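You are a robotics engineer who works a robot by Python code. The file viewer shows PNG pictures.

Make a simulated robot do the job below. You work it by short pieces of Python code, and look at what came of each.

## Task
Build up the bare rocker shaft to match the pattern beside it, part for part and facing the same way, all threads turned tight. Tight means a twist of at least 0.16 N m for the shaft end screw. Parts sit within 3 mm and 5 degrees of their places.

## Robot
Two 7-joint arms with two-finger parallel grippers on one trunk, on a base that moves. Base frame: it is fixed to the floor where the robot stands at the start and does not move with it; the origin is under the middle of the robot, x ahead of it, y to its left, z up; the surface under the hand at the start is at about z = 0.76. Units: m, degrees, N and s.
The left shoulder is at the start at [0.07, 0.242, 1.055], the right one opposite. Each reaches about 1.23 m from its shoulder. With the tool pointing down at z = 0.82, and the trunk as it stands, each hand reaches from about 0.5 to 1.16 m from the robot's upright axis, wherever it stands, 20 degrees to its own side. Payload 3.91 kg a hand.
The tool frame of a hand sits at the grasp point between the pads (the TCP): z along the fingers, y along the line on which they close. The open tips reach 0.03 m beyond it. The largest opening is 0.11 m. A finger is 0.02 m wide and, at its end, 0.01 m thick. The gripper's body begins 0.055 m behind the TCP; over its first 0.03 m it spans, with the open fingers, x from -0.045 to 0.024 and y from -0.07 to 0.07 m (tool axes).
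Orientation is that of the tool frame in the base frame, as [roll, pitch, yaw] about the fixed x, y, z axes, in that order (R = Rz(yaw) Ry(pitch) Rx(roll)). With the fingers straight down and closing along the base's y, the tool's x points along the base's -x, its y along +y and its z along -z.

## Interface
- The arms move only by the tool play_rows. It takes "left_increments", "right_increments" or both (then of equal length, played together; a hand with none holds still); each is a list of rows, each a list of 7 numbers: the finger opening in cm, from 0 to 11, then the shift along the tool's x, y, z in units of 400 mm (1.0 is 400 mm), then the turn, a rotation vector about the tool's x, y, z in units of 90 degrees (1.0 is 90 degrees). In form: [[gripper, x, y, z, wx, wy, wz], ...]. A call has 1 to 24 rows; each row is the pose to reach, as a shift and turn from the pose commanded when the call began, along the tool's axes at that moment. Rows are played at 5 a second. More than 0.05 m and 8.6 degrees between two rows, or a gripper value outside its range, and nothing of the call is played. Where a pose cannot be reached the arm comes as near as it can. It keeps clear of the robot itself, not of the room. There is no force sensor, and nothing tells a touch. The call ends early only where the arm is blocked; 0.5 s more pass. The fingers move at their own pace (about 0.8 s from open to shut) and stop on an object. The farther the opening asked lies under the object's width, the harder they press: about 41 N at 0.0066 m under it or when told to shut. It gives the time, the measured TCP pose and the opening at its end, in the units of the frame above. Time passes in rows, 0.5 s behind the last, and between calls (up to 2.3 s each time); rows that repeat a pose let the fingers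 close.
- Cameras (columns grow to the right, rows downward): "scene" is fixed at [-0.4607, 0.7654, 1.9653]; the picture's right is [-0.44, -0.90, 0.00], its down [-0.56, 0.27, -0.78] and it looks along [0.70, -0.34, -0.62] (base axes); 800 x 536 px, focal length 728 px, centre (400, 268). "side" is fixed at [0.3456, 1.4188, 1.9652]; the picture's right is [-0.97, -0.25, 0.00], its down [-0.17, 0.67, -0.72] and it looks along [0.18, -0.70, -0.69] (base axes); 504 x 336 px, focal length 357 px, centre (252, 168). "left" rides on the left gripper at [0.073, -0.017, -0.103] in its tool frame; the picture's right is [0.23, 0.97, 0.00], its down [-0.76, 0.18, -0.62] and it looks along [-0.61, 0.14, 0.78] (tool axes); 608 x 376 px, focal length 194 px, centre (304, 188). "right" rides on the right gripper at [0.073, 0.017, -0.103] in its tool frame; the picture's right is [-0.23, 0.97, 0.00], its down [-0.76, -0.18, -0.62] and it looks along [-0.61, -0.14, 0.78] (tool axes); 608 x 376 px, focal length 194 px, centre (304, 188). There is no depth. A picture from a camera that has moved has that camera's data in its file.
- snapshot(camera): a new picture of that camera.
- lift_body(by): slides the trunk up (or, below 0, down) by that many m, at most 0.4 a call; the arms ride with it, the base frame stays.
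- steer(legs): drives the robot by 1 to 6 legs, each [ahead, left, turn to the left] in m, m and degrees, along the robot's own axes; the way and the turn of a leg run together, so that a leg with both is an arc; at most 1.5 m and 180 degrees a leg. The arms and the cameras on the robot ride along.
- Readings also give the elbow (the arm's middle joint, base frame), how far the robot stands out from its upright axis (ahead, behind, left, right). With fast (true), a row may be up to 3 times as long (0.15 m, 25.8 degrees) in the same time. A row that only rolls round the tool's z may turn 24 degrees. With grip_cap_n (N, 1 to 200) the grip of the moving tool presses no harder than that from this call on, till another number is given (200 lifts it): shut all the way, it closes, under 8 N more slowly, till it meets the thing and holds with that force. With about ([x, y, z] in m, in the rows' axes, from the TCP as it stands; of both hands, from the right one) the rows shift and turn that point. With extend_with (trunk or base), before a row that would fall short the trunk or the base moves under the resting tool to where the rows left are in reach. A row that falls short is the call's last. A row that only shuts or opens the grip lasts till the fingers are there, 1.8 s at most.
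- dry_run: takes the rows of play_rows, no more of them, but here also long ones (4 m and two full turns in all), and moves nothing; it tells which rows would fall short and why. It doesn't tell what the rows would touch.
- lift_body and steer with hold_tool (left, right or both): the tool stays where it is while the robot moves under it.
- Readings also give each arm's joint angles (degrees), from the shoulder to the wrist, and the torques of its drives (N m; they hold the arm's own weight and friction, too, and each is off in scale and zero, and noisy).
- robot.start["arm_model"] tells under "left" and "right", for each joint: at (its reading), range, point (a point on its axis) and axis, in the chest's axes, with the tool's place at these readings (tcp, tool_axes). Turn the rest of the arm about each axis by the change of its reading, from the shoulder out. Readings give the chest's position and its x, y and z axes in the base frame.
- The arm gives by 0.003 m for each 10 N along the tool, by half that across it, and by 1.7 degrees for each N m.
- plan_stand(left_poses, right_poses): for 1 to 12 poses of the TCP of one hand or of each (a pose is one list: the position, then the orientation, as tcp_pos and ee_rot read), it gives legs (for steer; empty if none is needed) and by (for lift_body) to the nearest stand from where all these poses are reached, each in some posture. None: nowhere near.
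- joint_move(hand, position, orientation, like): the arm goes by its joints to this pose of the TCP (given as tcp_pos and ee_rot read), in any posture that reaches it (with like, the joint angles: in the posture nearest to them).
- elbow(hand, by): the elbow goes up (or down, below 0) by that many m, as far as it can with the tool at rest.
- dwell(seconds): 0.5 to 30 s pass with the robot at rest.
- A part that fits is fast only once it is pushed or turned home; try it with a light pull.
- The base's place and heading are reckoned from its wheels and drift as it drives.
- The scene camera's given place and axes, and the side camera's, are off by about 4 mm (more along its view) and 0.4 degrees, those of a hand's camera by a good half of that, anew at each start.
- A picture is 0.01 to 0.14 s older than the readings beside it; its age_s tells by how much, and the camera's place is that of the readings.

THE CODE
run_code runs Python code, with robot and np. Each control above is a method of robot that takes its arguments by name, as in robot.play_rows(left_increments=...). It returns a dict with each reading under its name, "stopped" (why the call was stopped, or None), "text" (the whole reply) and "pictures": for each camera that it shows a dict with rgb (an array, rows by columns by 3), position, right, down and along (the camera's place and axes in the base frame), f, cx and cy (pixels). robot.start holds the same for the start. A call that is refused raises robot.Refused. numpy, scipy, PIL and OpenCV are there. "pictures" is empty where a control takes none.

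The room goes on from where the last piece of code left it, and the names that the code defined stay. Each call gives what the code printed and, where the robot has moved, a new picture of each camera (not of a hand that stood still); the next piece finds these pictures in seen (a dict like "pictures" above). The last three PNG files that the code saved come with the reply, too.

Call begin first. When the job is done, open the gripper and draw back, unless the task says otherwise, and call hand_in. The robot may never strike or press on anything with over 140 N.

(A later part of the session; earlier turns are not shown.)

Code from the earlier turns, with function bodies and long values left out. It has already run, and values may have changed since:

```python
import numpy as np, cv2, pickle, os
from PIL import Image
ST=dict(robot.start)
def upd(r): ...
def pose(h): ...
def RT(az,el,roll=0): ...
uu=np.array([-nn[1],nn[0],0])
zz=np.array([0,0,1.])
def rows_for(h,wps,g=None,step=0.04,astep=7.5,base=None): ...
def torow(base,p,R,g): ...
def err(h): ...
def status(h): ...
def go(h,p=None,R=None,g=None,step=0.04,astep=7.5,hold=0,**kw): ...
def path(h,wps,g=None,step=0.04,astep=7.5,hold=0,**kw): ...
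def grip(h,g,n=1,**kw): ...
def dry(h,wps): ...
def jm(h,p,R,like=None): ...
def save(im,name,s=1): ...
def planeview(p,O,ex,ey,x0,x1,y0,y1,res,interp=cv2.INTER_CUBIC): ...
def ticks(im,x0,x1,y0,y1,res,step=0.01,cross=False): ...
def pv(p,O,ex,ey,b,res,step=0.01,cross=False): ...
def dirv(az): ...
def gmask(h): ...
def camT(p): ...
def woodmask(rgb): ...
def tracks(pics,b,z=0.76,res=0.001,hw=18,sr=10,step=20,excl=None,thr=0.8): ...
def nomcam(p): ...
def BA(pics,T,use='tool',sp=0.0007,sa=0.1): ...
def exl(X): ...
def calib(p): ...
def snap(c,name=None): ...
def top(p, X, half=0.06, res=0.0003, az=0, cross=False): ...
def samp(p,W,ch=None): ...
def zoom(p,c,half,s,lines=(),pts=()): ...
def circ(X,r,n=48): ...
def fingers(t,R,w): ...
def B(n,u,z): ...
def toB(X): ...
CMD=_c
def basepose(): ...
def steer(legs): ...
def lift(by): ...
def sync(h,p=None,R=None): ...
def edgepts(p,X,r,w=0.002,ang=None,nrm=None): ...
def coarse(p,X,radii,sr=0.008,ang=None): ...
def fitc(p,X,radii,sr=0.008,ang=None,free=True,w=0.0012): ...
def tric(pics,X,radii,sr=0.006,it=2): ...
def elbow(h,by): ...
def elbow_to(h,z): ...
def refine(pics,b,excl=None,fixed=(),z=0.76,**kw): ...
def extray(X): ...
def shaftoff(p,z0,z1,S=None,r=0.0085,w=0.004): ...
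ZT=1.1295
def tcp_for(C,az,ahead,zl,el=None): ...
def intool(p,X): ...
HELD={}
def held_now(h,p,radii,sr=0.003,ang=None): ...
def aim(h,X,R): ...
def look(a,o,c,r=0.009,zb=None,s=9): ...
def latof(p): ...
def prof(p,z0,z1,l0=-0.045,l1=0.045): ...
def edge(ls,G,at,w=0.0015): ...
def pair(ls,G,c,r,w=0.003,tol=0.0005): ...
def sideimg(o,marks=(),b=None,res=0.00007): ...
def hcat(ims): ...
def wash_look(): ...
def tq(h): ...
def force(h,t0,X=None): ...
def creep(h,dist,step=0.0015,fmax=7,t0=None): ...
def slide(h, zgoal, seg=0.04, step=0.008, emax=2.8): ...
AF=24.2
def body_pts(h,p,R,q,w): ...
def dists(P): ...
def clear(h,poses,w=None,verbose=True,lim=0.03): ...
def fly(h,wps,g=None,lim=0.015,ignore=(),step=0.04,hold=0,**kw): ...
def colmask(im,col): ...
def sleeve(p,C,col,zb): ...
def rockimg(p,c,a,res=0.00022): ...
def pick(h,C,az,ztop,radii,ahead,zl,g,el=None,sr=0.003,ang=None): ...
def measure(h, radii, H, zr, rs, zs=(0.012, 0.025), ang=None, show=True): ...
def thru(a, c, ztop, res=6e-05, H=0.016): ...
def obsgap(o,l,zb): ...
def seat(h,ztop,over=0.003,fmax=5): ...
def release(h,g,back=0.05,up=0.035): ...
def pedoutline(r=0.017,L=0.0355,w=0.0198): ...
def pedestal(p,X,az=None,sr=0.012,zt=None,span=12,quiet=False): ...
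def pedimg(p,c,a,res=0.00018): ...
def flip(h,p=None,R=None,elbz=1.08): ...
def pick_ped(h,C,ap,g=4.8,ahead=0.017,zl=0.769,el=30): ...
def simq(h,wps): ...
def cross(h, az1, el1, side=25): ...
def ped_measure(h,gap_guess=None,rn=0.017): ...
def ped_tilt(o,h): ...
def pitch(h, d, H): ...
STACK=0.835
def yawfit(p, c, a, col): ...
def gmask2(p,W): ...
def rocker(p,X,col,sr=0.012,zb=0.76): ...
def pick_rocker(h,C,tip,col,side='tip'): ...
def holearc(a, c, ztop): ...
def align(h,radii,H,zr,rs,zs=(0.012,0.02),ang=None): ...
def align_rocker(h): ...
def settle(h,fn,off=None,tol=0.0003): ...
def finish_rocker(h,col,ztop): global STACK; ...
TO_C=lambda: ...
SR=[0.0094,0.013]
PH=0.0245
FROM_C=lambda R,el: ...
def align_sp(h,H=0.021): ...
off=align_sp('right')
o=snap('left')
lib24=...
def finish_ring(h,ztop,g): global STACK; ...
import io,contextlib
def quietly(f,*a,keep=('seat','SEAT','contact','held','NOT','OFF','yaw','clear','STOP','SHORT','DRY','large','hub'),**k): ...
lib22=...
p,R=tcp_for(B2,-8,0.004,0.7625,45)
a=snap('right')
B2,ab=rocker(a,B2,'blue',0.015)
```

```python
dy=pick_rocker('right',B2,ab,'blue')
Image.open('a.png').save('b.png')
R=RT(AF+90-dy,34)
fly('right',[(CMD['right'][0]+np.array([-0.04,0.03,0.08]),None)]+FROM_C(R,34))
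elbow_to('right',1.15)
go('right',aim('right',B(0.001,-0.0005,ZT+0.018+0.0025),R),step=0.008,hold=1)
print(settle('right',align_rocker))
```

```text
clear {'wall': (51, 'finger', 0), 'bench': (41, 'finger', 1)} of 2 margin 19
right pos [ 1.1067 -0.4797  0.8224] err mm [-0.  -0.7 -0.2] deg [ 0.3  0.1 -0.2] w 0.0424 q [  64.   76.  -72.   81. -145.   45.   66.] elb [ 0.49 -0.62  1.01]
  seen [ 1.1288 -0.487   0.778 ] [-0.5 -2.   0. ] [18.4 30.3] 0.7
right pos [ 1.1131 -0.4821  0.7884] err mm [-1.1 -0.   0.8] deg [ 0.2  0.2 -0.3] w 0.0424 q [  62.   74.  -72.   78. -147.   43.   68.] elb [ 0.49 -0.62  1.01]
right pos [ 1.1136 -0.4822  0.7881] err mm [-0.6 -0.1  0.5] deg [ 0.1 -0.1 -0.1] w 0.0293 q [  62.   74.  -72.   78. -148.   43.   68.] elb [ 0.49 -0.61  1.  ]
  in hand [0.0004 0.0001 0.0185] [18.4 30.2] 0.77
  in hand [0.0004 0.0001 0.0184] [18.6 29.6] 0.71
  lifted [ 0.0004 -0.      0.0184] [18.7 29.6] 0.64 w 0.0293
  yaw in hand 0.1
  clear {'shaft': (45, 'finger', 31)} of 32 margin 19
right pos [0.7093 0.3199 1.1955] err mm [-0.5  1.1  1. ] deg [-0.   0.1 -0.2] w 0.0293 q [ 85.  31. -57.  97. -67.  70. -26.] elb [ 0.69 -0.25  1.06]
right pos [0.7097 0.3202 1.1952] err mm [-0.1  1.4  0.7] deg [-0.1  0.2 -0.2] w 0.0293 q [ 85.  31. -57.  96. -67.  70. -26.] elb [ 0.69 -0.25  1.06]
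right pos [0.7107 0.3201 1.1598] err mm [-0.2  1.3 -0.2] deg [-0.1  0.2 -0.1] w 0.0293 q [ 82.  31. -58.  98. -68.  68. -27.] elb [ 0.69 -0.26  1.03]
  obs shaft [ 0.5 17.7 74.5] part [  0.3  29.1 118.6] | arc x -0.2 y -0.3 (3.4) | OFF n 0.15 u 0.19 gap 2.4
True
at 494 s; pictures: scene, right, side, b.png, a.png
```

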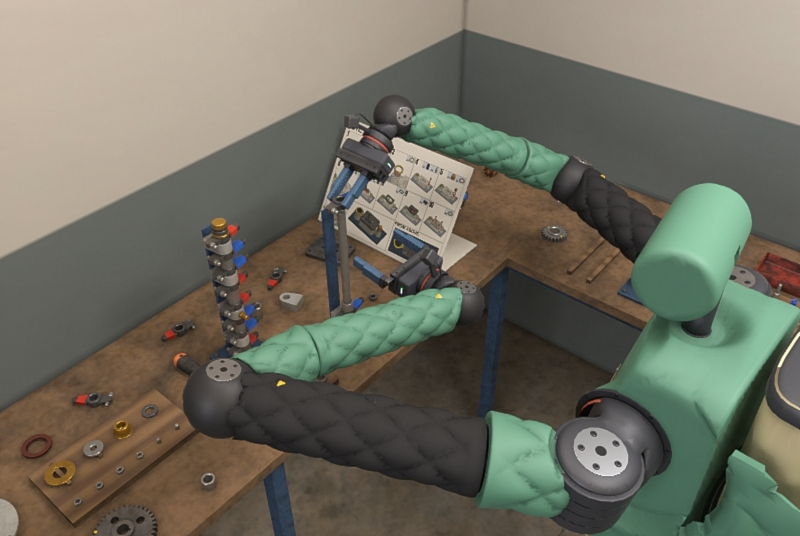

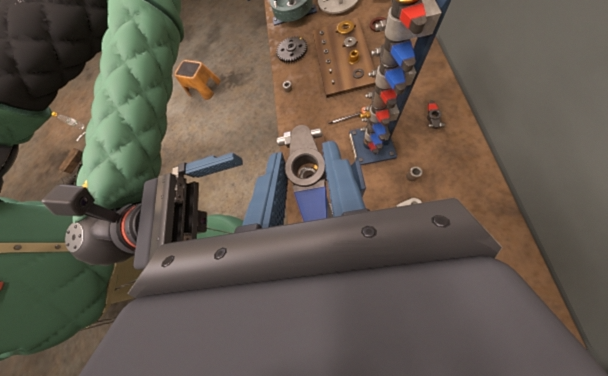

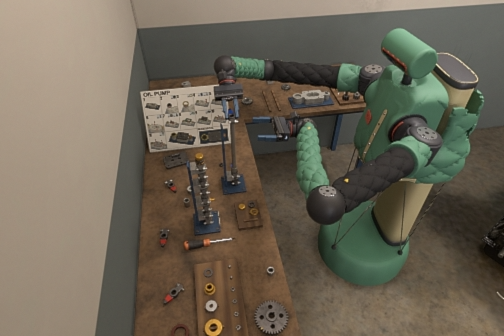

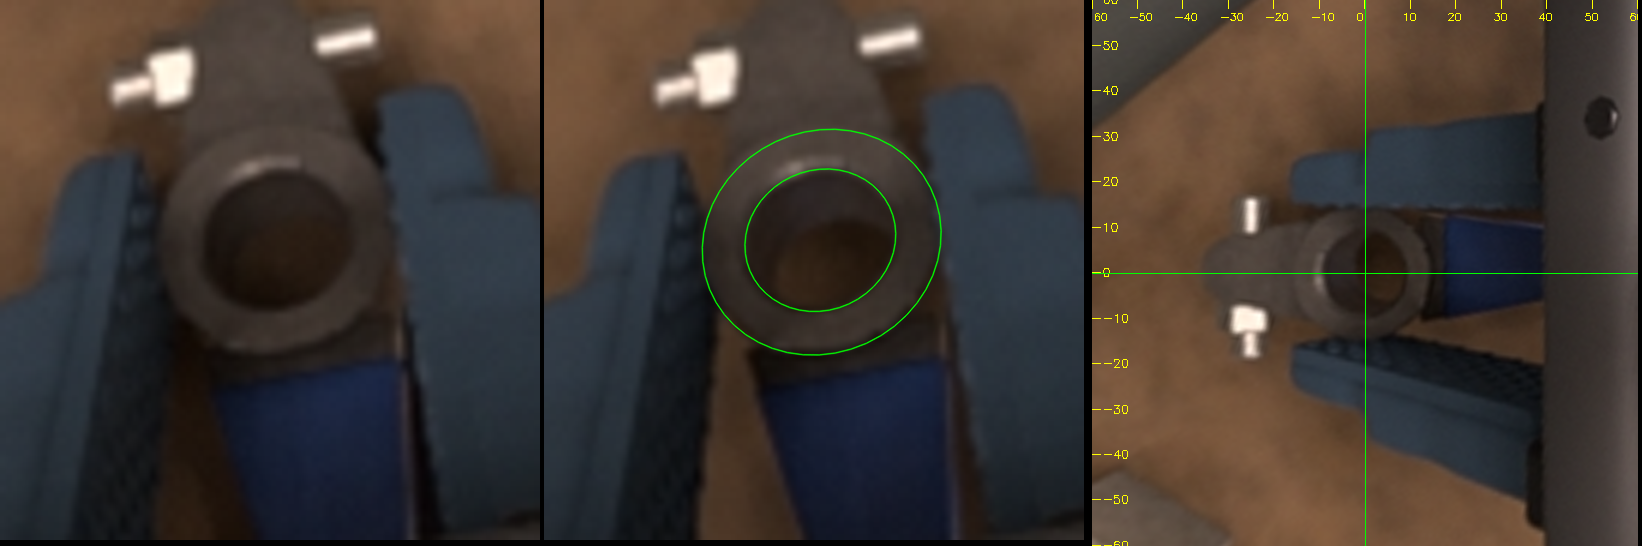

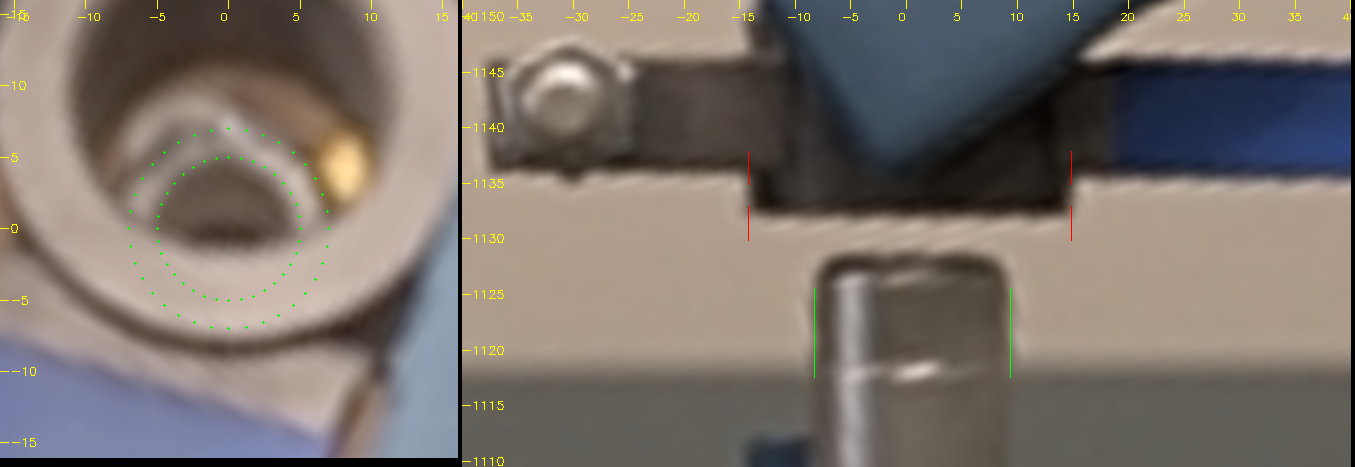

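```python
go('right',CMD['right'][0]+0.01*zz,quiet=True)
r=upd(robot.elbow(hand='right',by=0.09));print([l for l in r['text'].splitlines() if 'elbow' in l or 'reach' in l]);status('right')
go('right',CMD['right'][0]-0.011*zz,step=0.005,hold=1)
clear('right',rows_for('right',[(CMD['right'][0]-0.26*zz,None)]))
print(settle('right',align_rocker))
```

```text
['left_elbow: [0.297, 0.6858, 1.1424]', 'right_elbow: [0.6915, -0.2619, 1.0417]']
right pos [0.7099 0.3199 1.1696] err mm [-1.   1.1 -0.4] deg [-0.1  0.2 -0.2] w 0.0293 q [ 83.  31. -58.  98. -68.  69. -27.] elb [ 0.69 -0.26  1.04]
right pos [0.7108 0.3188 1.1579] err mm [-0.1  0.  -1.1] deg [-0.1  0.2 -0.2] w 0.0293 q [ 82.  31. -58.  98. -68.  68. -27.] elb [ 0.69 -0.26  1.04]
  clear {'shaft': (2, 'finger', 0), 'stack': (4, 'finger', 6), 'other': (19, 'body', 3)} of 7 margin 44
  obs shaft [ 0.5 17.6 77.1] part [ 0.4 29.1 96. ] | arc x -0.2 y -0.9 (3.7) | OFF n 0.17 u 0.12 gap 0.8
True
at 497 s; pictures: scene, side, a.png
```

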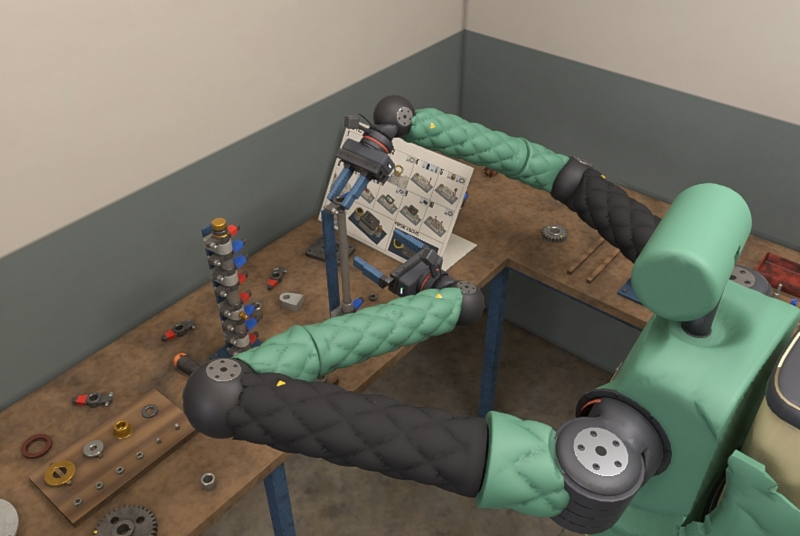

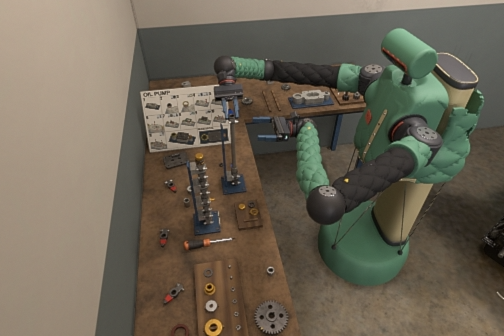

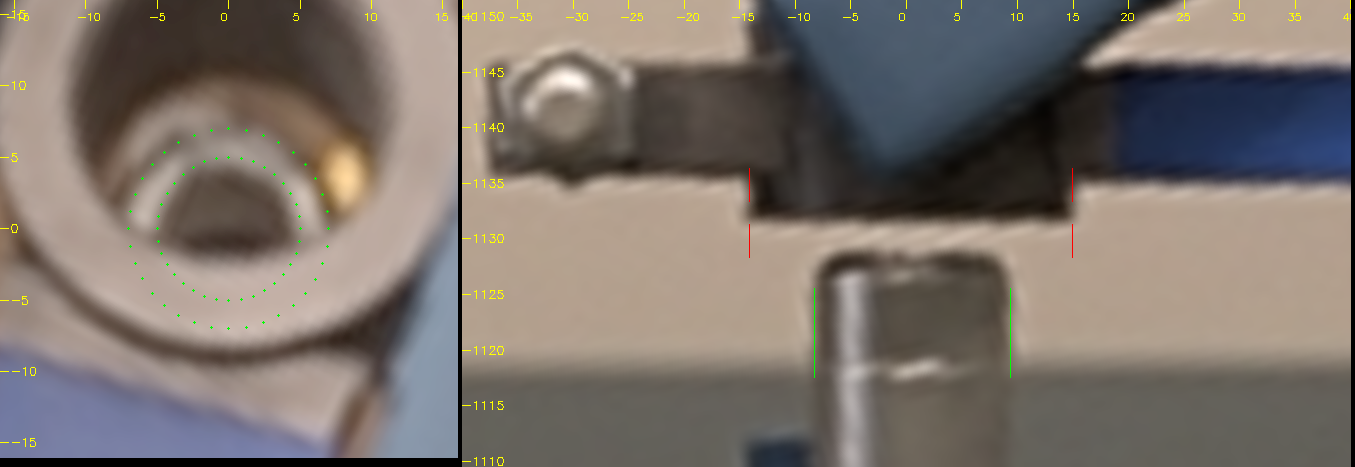

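```python
print(quietly(finish_rocker,'right','blue',0.8915));status('right')
```

```text
clear {'shaft': (2, 'finger', 0), 'stack': (7, 'finger', 6), 'other': (19, 'body', 2)} of 7 margin 44
 z 0.9003 F n,u,z [ 0.3 -0.2  5.5] err [0.2 1.3 2.3]
contact
  seat ref z 0.8903124999999998
  hub [0.001  0.001  0.8915] [0.0147] yaw err 0.4
True
right pos [0.7271 0.2822 0.9437] err mm [-0.2 -0.1  0.4] deg [-0.1  0.2 -0.1] w 0.0557 q [ 68.  38. -62. 102. -74.  62. -38.] elb [ 0.66 -0.33  0.93]
at 515 s; pictures: scene, right, side, a.png
```

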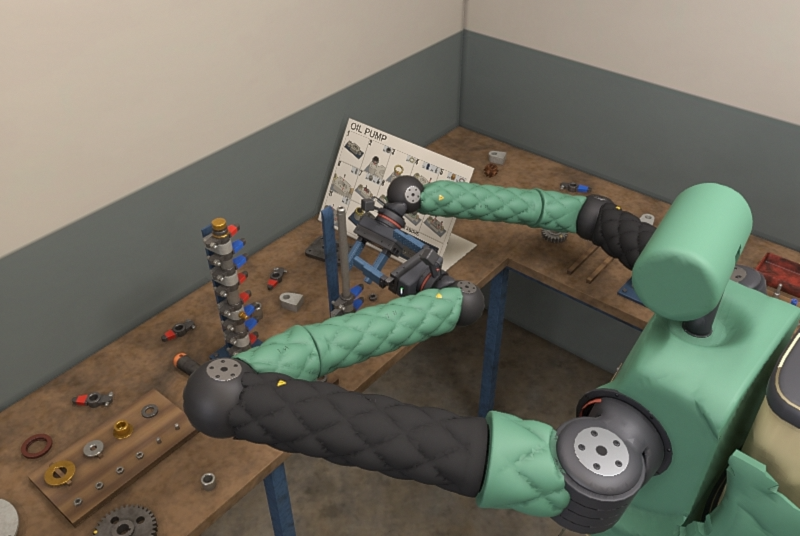

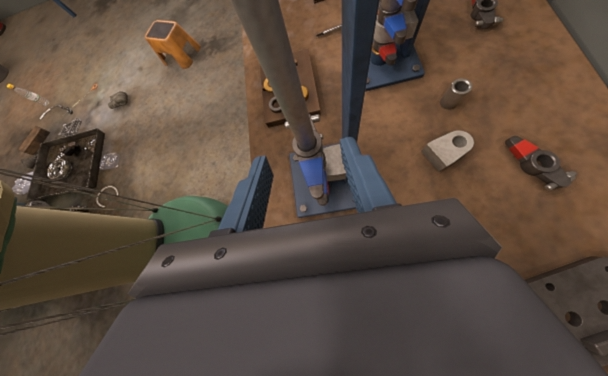

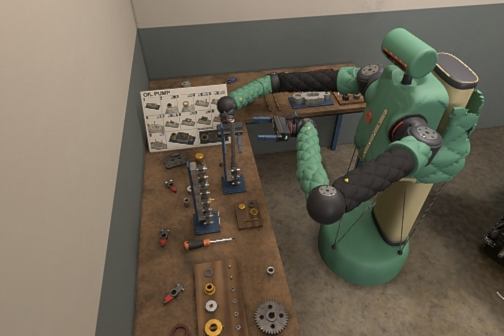

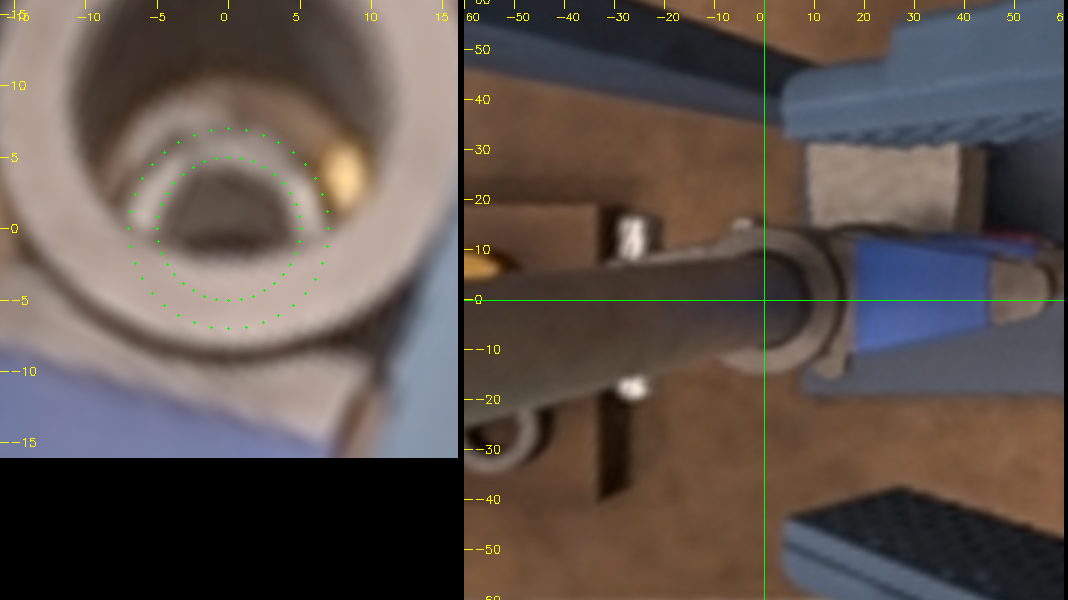

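```python
P1=np.array([0.754,-0.606,0.7845])
def vpose(X,az,ztip): return np.array([X[0],X[1],ztip+0.03]),RT(az,90)
fly('right',TO_C()[:2]+[(B(-0.2,-0.55,1.08),RT(80,60))],g=6)
elbow_to('right',1.12)
p,R=vpose(P1+0.029*dirv(125),125,0.764)
fly('right',[(p+0.2*zz+0.05*uu,RT(100,85)),(p+0.05*zz,R)])
a=snap('right');P1,ap=pedestal(a,P1,125,sr=0.012)
save(pedimg(a,P1,ap),'a.png')
```

```text
clear {'shaft': (34, 'finger', 0), 'stack': (56, 'finger', 0), 'other': (50, 'finger', 3)} of 18 margin 26
right pos [ 0.7391 -0.2509  1.0808] err mm [-3.3  0.1  0.8] deg [ 0.4  0.  -0.1] w 0.0605 q [ 70.  90. -50. 118. -66.  81. -28.] elb [ 0.39 -0.69  1.09]
right pos [ 0.7392 -0.2509  1.0809] err mm [-3.2  0.1  0.9] deg [ 0.4  0.  -0.1] w 0.0605 q [ 70.  90. -50. 118. -66.  81. -28.] elb [ 0.39 -0.69  1.09]
  clear {'bench': (54, 'finger', 11)} of 12 margin 22
right pos [ 0.7383 -0.581   0.8436] err mm [ 0.9  1.2 -0.4] deg [ 0.2  0.  -0.2] w 0.0605 q [  58.  106.  -70.  105.  -85.   77. -103.] elb [ 0.26 -0.73  1.15]
  pedestal [ 0.7486 -0.6047  0.7845] dia [18.] 0.84 foot az 124.2 score 32
at 526 s; pictures: scene, right, side, a.png
```

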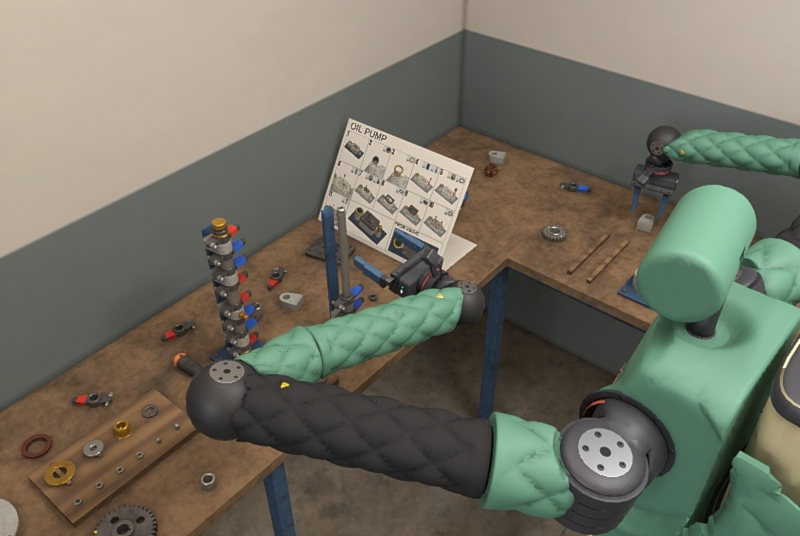

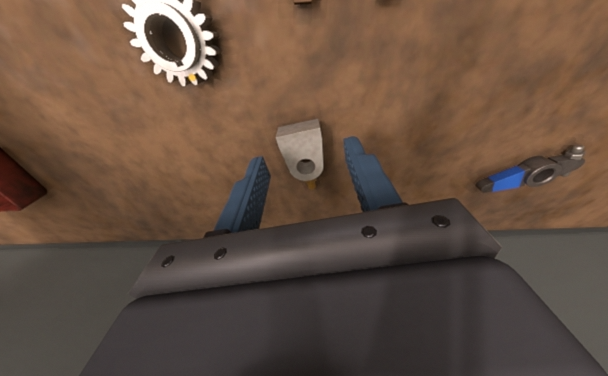

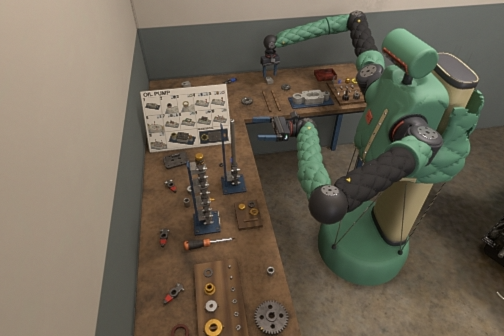

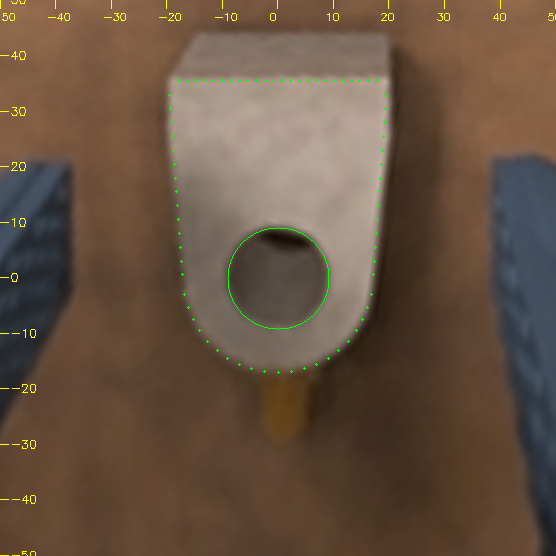

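```python
lib25=r'''
def pickv(h,X,az,g,w,ztip=0.7635):
    p,R=vpose(X,az,ztip)
    go(h,p+0.035*zz,R,g=g,step=0.02,quiet=True);go(h,p,R,step=0.008,hold=1,quiet=True)
    a=snap(h)
    grip(h,(w-0.004)*100,4,grip_cap_n=6,quiet=True);w0=ST[h+'_grip_width']
    if abs(w0-w)>0.0025: raise RuntimeError('grip %.4f'%w0)
    grip(h,(w-0.012)*100,2,grip_cap_n=200,quiet=True);print('  widths',w0,ST[h+'_grip_width'])
    go(h,p+0.04*zz,step=0.012,quiet=True);b=snap(h)
    save(hcat([zoom(x,(304,165),55,5) for x in(a,b)]),'a.png')
    if abs(ST[h+'_grip_width']-w)>0.003: raise RuntimeError('lost')
def putv(h,X,az,g,ztip=0.7635):
    p,R=vpose(X,az,ztip)
    go(h,p+0.012*zz,R,step=0.015,quiet=True);go(h,p+0.004*zz,step=0.004,hold=1,quiet=True)
    quietly(creep,h,0.006,step=0.001,fmax=3.5,keep=())
    print('  down at',round((CMD[h][0][2]-p[2])*1000,1))
    grip(h,g,3,quiet=True);go(h,CMD[h][0]+0.05*zz,step=0.015,quiet=True)
'''
open('lib25.py','w').write(lib25);exec(lib25)
pickv('right',P1+0.030*dirv(ap),ap,5.0,0.040)
Image.open('a.png').save('b.png')
P1=np.array([0.975,-0.375,0.7845]);ap=-12
p,R=vpose(P1+0.030*dirv(ap),ap,0.7635)
fly('right',[(CMD['right'][0]+0.05*zz,None),(np.array([0.88,-0.46,0.89]),RT(55,90)),(p+0.04*zz,R)])
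putv('right',P1+0.030*dirv(ap),ap,5.2)
a=snap('right');P1,ap=pedestal(a,P1,ap,sr=0.008)
save(pedimg(a,P1,ap),'a.png')
```

```text
widths 0.0397 0.0393
  clear {'bench': (43, 'finger', 20)} of 21 margin 20
right pos [ 1.005  -0.3805  0.8347] err mm [0.7 0.7 1.2] deg [ 0.  -0.4 -0.1] w 0.0393 q [  66.   68.  -60.   77. -100.   94.   39.] elb [ 0.54 -0.58  1.  ]
 z 0.7965 F n,u,z [-0.3  0.1  0.5] err [ 0.  -0.3  1.1]
 z 0.7955 F n,u,z [-0.2 -0.2  0.1] err [-0.2  0.1  1.6]
 z 0.7945 F n,u,z [-0.4  0.2  0.5] err [ 0.1 -0.2  0.5]
 z 0.7935 F n,u,z [-0.3  0.   1.2] err [ 0.3 -0.3  1.4]
 z 0.7925 F n,u,z [ 0.5 -0.6  4.9] err [0.1 0.2 2.3]
contact
  down at -1.0
  pedestal [ 0.9742 -0.3753  0.7845] dia [16.8] 0.75 foot az -12.0 score 44
at 543 s; pictures: scene, right, side, b.png, a.png
```

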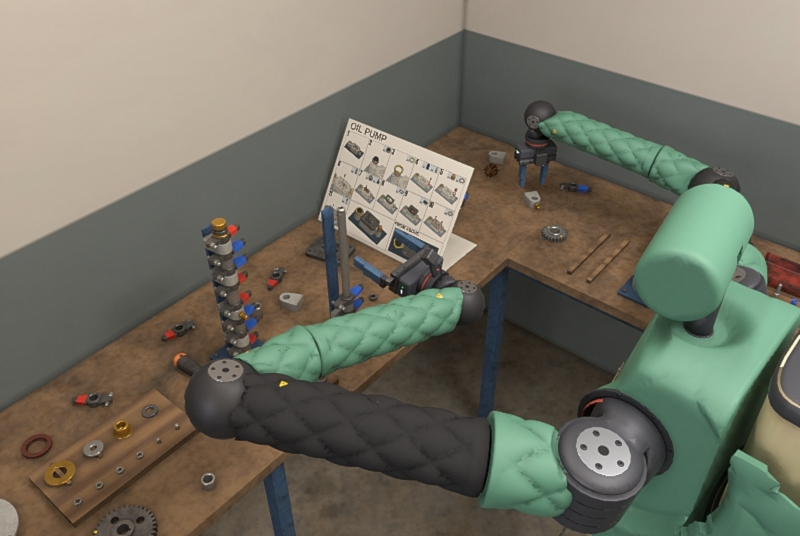

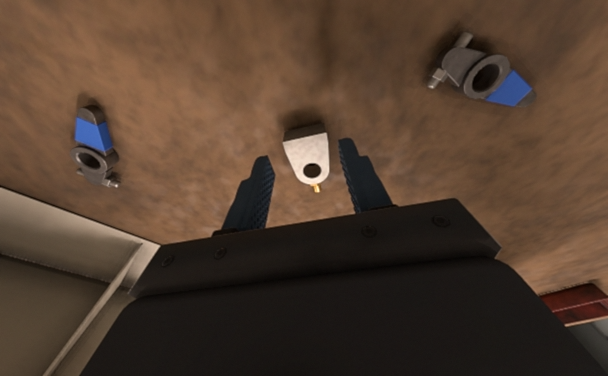

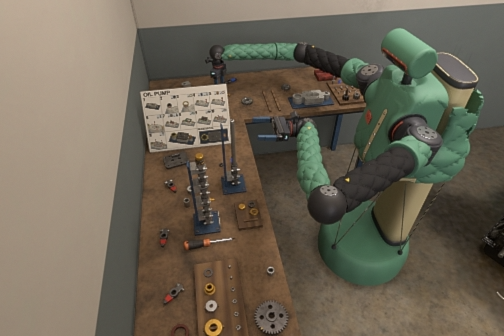

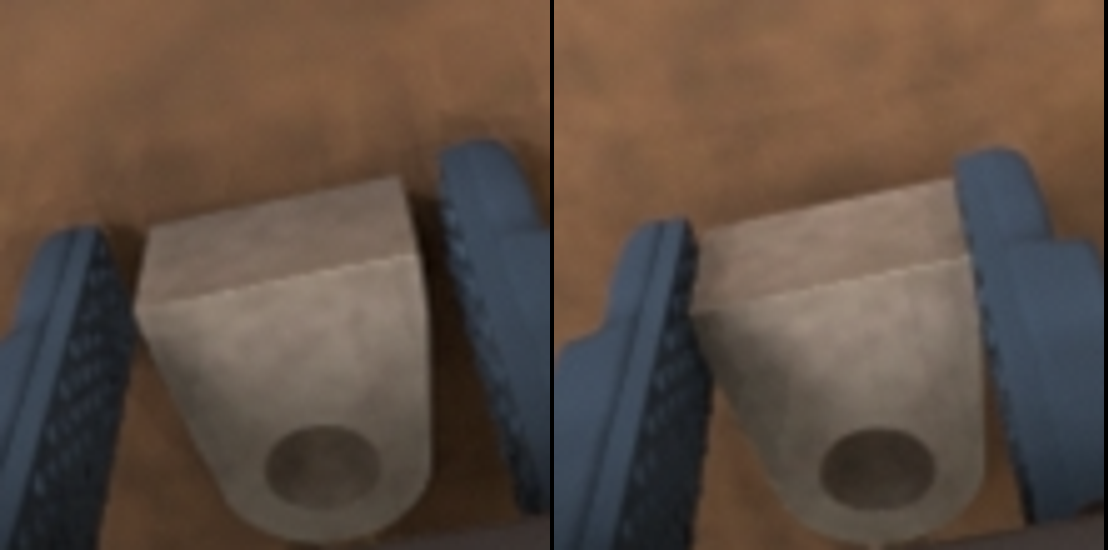

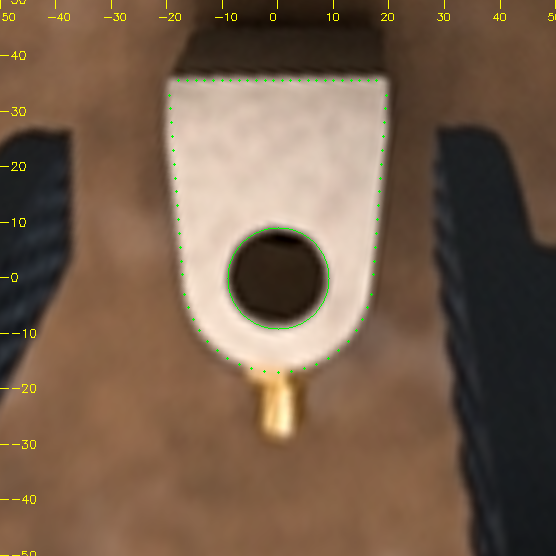

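```python
import inspect
status()
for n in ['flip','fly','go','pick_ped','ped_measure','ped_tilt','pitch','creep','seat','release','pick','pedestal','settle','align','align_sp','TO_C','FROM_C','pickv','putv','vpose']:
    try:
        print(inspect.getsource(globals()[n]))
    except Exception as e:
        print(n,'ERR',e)
```

```text
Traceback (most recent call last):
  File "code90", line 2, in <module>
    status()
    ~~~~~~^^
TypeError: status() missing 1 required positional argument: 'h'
at 543 s; pictures: none, as the robot has not moved
```

```python
import inspect,glob
status('left');status('right')
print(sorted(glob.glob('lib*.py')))
import re
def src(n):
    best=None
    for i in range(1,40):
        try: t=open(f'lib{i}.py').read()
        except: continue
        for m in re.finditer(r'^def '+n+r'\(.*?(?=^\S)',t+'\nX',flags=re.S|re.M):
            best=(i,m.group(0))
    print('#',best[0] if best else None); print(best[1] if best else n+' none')
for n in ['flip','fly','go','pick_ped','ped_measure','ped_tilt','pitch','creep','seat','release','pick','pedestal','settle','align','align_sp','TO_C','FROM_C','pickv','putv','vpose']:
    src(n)
```

```text
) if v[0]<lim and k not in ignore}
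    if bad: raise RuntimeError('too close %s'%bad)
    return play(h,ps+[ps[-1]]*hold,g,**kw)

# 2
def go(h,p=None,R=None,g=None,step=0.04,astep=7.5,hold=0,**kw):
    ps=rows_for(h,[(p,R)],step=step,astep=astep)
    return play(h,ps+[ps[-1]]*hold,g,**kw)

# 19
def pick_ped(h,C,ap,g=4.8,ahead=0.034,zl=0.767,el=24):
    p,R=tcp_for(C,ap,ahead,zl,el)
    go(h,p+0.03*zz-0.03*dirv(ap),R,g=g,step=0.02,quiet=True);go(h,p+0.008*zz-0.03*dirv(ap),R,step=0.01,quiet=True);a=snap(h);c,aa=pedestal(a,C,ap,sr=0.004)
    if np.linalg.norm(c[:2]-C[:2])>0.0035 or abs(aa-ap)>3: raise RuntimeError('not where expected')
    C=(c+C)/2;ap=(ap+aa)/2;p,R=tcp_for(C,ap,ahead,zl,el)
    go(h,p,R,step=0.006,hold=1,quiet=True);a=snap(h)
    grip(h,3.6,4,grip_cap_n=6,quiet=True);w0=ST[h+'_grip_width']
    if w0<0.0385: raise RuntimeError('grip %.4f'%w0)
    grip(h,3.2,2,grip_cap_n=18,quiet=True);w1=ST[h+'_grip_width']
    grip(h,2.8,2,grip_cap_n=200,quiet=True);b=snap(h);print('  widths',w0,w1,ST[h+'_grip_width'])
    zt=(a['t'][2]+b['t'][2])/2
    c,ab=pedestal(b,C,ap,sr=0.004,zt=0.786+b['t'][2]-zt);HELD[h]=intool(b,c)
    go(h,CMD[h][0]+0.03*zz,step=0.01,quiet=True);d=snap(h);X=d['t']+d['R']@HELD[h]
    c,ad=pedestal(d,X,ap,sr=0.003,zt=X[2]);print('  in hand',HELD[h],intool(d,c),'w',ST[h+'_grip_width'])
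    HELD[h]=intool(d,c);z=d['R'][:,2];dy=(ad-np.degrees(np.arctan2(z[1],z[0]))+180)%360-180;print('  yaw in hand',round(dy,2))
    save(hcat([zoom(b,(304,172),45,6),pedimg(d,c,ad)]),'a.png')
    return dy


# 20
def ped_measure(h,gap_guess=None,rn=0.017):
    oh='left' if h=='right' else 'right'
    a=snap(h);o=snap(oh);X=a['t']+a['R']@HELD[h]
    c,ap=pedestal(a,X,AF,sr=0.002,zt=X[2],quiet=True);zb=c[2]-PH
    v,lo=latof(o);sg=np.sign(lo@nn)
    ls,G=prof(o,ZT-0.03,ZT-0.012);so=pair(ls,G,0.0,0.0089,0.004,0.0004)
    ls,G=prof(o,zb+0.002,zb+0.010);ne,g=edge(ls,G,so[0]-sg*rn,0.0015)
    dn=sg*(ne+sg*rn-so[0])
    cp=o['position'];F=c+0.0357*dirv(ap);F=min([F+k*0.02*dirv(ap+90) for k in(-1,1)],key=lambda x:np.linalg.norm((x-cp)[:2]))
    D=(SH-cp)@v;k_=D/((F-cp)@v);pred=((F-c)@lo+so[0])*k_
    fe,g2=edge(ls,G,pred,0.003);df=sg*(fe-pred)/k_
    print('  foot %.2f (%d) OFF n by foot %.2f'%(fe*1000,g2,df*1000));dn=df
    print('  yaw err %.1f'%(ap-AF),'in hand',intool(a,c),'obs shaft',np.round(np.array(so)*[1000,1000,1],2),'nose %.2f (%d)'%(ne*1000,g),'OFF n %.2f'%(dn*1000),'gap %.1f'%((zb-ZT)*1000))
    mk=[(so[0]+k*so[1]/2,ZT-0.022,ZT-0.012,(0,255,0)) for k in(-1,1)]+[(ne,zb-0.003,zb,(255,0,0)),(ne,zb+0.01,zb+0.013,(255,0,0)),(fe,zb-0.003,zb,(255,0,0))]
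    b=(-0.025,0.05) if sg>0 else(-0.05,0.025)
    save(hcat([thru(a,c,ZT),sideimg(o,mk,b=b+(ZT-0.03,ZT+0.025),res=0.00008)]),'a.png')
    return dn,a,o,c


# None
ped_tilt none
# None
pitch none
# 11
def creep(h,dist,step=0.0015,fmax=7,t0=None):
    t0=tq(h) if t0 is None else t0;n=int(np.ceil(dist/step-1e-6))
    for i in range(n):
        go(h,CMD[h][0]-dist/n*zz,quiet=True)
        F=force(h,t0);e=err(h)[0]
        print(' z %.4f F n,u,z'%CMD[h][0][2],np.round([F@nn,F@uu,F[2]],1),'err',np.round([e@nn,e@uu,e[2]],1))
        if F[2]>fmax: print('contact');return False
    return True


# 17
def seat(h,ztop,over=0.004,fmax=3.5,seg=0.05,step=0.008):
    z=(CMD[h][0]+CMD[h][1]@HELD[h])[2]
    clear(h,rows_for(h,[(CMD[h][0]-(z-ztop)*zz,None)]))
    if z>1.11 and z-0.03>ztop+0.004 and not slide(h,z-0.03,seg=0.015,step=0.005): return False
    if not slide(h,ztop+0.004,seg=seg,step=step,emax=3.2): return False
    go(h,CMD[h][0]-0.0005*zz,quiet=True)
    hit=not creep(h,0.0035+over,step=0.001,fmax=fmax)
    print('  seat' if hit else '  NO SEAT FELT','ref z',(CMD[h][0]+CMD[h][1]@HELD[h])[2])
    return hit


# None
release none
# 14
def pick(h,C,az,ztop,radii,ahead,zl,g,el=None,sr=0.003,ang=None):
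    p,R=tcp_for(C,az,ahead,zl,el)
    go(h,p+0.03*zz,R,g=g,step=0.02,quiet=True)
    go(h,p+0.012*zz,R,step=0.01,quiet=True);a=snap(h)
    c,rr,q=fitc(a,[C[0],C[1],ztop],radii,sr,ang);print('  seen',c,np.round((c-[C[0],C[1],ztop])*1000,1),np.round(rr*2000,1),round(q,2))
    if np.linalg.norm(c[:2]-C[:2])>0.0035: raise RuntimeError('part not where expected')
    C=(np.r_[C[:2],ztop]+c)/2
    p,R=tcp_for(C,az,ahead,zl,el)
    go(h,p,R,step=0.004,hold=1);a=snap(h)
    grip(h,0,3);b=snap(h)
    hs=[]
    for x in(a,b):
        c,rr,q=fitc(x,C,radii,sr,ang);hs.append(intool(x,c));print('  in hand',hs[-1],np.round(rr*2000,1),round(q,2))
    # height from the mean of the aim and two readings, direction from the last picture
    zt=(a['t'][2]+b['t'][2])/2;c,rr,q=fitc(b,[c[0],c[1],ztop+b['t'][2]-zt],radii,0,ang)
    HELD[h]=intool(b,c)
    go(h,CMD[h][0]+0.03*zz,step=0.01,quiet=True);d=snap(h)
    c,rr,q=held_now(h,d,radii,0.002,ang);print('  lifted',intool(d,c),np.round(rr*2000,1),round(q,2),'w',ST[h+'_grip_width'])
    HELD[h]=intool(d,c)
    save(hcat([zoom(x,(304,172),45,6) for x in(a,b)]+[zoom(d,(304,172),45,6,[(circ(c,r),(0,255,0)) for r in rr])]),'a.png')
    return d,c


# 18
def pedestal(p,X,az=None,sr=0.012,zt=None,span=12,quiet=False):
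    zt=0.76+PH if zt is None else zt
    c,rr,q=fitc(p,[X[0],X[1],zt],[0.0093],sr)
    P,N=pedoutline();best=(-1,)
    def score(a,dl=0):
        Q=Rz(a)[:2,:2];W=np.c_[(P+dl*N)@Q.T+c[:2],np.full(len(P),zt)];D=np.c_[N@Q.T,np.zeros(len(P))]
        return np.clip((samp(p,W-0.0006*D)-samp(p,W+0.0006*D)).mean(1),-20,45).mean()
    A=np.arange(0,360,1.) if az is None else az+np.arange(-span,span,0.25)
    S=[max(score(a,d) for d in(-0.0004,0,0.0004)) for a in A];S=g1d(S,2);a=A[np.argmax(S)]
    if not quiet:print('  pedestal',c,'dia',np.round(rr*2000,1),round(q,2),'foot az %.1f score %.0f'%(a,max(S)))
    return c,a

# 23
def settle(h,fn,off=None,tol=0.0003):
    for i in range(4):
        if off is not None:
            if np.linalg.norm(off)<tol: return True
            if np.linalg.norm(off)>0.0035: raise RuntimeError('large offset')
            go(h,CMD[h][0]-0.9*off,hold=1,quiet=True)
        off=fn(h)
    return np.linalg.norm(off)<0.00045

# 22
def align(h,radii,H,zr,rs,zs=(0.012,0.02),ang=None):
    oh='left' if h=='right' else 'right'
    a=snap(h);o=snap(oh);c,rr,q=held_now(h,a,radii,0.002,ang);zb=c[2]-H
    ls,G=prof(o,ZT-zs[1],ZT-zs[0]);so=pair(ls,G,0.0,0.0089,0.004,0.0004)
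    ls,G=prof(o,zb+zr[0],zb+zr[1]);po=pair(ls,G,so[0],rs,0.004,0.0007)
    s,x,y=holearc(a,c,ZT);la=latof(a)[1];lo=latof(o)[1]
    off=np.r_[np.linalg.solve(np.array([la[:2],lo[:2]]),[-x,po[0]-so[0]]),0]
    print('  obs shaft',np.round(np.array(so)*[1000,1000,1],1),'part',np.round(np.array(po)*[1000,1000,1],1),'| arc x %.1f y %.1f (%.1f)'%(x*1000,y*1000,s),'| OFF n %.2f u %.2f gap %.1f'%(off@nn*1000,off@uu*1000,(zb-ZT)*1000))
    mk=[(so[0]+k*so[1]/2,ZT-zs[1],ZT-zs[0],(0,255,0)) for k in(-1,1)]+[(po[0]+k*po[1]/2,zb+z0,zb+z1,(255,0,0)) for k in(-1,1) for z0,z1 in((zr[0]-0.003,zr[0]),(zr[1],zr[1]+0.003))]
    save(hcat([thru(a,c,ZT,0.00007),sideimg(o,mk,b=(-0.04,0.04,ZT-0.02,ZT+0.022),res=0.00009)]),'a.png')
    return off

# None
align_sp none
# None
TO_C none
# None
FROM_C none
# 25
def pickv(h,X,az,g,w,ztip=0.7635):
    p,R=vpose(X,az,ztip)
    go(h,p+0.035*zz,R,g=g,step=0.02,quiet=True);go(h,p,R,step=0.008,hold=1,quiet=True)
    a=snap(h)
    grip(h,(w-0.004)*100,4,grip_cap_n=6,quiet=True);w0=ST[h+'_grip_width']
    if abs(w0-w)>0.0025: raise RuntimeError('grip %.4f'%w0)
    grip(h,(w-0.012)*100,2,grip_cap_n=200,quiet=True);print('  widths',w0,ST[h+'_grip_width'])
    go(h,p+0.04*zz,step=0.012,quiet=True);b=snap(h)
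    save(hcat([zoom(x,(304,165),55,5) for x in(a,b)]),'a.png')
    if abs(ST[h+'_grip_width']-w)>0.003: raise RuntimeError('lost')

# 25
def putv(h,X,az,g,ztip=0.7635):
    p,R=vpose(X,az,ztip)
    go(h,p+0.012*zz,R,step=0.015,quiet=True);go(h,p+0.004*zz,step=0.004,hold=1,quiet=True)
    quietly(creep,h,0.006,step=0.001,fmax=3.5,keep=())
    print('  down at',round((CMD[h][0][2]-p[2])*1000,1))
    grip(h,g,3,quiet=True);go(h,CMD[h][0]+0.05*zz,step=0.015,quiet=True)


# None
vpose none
at 543 s; pictures: none, as the robot has not moved
```

```python
status('left');status('right')
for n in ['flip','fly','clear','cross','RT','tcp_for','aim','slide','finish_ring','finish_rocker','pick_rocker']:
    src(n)
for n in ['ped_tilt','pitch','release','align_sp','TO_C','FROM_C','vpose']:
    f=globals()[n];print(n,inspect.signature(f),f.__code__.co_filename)
print(TO_C());print(FROM_C(RT(AF,24),24))
```

```text
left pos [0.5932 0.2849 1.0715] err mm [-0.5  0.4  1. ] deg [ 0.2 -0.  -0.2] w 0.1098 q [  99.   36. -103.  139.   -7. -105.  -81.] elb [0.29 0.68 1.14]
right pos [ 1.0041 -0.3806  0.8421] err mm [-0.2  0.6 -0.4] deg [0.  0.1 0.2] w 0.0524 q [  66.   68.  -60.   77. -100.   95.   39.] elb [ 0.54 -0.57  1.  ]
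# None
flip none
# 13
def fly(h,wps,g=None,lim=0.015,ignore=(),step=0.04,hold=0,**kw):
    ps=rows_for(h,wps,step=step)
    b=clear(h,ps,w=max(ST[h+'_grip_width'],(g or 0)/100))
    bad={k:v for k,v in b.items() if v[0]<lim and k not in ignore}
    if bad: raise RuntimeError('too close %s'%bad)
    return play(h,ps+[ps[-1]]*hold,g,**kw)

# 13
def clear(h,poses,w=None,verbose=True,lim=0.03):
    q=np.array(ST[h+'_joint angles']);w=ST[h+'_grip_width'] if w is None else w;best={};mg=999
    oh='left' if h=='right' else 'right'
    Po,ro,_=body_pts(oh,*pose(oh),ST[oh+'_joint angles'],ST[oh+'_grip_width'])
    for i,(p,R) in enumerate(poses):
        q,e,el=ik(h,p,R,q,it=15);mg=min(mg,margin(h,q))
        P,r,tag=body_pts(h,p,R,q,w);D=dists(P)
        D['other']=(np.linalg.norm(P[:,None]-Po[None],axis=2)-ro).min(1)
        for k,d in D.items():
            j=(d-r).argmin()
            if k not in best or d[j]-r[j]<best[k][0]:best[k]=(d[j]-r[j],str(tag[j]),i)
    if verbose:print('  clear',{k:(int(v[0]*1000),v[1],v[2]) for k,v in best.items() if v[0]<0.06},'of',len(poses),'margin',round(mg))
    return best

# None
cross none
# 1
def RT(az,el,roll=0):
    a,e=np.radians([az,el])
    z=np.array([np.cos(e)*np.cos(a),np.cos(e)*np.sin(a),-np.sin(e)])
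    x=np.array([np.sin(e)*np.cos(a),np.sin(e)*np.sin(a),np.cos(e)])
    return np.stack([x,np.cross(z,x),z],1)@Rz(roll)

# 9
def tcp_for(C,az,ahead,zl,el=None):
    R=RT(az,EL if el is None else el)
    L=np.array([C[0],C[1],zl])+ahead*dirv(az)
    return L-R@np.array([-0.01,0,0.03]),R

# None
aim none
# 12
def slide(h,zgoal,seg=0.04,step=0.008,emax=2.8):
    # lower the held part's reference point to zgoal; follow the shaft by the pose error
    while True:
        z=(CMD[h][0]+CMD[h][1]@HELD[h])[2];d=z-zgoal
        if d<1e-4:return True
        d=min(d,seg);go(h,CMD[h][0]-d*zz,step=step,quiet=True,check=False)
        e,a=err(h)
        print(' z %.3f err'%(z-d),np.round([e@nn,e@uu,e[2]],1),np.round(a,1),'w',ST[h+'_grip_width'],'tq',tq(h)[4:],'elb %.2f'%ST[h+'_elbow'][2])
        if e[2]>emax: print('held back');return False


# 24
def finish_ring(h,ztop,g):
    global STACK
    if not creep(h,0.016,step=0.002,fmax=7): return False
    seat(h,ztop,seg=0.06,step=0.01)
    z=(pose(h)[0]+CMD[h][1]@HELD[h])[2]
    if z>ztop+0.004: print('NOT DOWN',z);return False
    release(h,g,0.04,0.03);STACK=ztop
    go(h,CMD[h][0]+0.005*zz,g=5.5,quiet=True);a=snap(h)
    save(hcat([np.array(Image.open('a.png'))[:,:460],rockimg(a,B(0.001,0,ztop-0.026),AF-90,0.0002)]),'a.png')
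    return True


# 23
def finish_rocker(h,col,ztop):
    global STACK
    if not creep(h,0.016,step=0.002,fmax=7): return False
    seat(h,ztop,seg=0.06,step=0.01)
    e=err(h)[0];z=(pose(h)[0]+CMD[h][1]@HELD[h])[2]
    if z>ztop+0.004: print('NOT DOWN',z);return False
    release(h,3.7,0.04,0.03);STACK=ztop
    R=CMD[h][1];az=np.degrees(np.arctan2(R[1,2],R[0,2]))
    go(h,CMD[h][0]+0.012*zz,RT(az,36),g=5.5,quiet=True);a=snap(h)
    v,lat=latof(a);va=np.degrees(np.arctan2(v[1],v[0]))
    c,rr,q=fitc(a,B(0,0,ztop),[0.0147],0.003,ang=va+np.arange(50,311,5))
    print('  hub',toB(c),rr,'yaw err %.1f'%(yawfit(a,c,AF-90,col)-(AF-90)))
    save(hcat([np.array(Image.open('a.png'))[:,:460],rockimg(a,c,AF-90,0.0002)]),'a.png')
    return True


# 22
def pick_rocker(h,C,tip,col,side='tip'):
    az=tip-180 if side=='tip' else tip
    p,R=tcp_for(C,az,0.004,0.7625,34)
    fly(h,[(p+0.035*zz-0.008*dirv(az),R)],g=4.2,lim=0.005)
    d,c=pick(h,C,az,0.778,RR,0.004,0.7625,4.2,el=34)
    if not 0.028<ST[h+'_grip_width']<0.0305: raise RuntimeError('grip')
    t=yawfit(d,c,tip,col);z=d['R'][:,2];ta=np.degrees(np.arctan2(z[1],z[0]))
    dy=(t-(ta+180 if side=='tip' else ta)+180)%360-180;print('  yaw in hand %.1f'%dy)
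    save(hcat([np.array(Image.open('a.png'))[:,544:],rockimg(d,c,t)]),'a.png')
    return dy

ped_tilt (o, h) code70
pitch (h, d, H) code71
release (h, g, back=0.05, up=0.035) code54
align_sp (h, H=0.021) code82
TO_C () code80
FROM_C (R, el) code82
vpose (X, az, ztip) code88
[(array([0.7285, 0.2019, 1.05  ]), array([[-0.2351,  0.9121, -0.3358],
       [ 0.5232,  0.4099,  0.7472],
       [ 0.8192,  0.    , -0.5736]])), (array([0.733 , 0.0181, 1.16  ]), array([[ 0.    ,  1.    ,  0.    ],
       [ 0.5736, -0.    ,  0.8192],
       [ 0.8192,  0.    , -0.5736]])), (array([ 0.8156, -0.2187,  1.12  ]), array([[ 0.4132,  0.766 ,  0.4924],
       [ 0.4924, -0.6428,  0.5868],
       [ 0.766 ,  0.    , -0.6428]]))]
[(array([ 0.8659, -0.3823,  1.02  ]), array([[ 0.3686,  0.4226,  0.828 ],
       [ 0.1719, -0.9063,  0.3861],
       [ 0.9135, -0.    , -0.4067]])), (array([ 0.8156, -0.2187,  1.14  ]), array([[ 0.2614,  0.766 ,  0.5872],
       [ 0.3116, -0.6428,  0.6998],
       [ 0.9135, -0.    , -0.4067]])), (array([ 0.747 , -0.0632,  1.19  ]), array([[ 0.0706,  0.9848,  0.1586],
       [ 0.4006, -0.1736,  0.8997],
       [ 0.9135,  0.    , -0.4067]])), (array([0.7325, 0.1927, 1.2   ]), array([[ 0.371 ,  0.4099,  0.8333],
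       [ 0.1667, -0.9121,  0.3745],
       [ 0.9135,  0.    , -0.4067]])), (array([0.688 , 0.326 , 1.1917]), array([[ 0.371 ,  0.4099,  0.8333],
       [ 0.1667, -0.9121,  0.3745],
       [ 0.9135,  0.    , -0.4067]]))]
at 543 s; pictures: none, as the robot has not moved
```

```python
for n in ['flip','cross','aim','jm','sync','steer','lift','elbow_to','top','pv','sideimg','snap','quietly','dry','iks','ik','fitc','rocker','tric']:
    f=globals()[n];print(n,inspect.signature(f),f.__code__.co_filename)
s=snap('scene');save(s['rgb'],'s.png');s2=snap('side');save(s2['rgb'],'s2.png');r=snap('right');save(r['rgb'],'r.png')
print(HELD,PH,P1,ap)
```

```text
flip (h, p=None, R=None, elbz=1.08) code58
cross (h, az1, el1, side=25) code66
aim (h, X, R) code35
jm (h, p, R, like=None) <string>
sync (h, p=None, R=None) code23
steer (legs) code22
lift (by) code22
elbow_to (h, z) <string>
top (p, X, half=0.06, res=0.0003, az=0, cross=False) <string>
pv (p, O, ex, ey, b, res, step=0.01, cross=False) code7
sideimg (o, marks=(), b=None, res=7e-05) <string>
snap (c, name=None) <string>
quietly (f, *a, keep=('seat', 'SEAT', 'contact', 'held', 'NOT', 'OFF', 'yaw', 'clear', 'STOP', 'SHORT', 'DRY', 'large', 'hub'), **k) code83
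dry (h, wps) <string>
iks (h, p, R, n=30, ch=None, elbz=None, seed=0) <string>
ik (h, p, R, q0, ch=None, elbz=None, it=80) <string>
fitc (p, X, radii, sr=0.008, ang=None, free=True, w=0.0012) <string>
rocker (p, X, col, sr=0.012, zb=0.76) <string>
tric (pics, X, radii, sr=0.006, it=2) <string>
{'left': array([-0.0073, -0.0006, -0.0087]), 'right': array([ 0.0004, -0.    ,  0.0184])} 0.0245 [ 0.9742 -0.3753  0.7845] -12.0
at 543 s; pictures: s.png, s2.png, r.png
```

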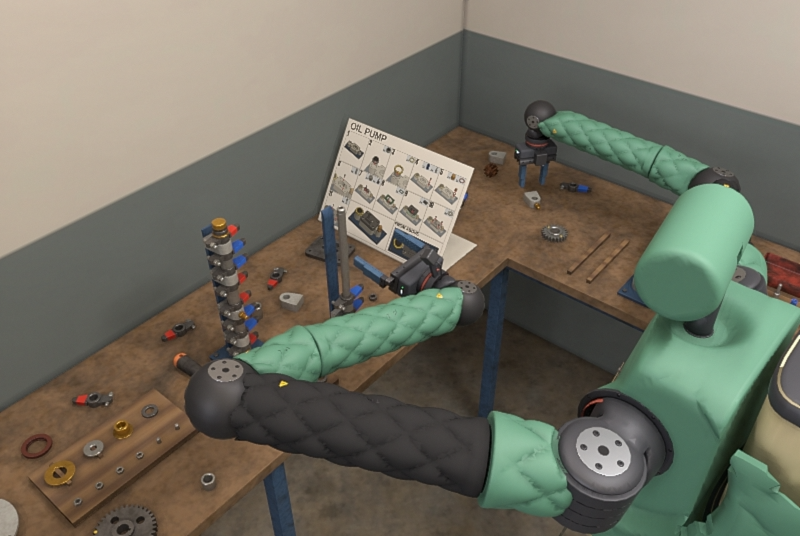

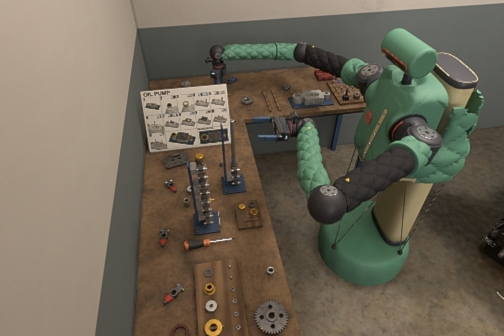

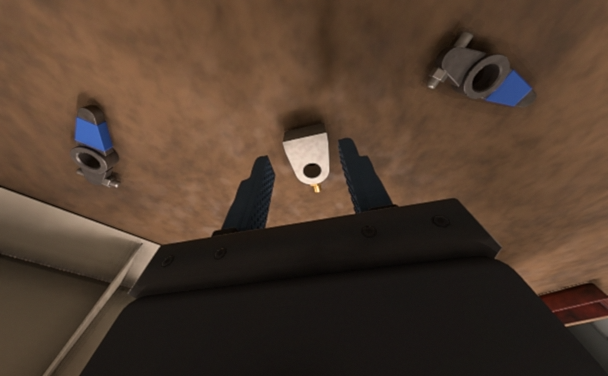

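```python
B4=np.array([0.993,-0.53,0.778])
c,t=rocker(r,B4,'b' if False else 'blue',sr=0.015);print(c,t)
p,R=vpose(c,t+180,0.7635)
fly('right',[(CMD['right'][0]+0.02*zz,None),(p+0.06*zz,R)],g=4.6)
a=snap('right');c,t=rocker(a,c,'blue',sr=0.008);print(c,t);B4=c;tB4=t
save(hcat([zoom(a,(304,150),80,4),rockimg(a,c,t)]),'a.png');status('right')
```

```text
rocker [ 0.9918 -0.5264  0.778 ] dia [17.7 29.7] 0.79 tip az -134.5 (centroid -135.9)
[ 0.9918 -0.5264  0.778 ] -134.47612495963256
  clear {'wall': (32, 'body', 8)} of 9 margin 18
right pos [ 0.9908 -0.5288  0.8547] err mm [-1.  -2.4  1.2] deg [-0.1 -0.2  0.2] w 0.0464 q [ 65.  76. -60.  71. -98.  93. -30.] elb [ 0.49 -0.62  1.03]
  rocker [ 0.9914 -0.5274  0.778 ] dia [17.9 29.9] 0.7 tip az -136.8 (centroid -137.2)
[ 0.9914 -0.5274  0.778 ] -136.78964057401967
right pos [ 0.9908 -0.5288  0.8547] err mm [-1.  -2.4  1.2] deg [-0.1 -0.2  0.2] w 0.0464 q [ 65.  76. -60.  71. -98.  93. -30.] elb [ 0.49 -0.62  1.03]
at 545 s; pictures: scene, right, side, a.png
```

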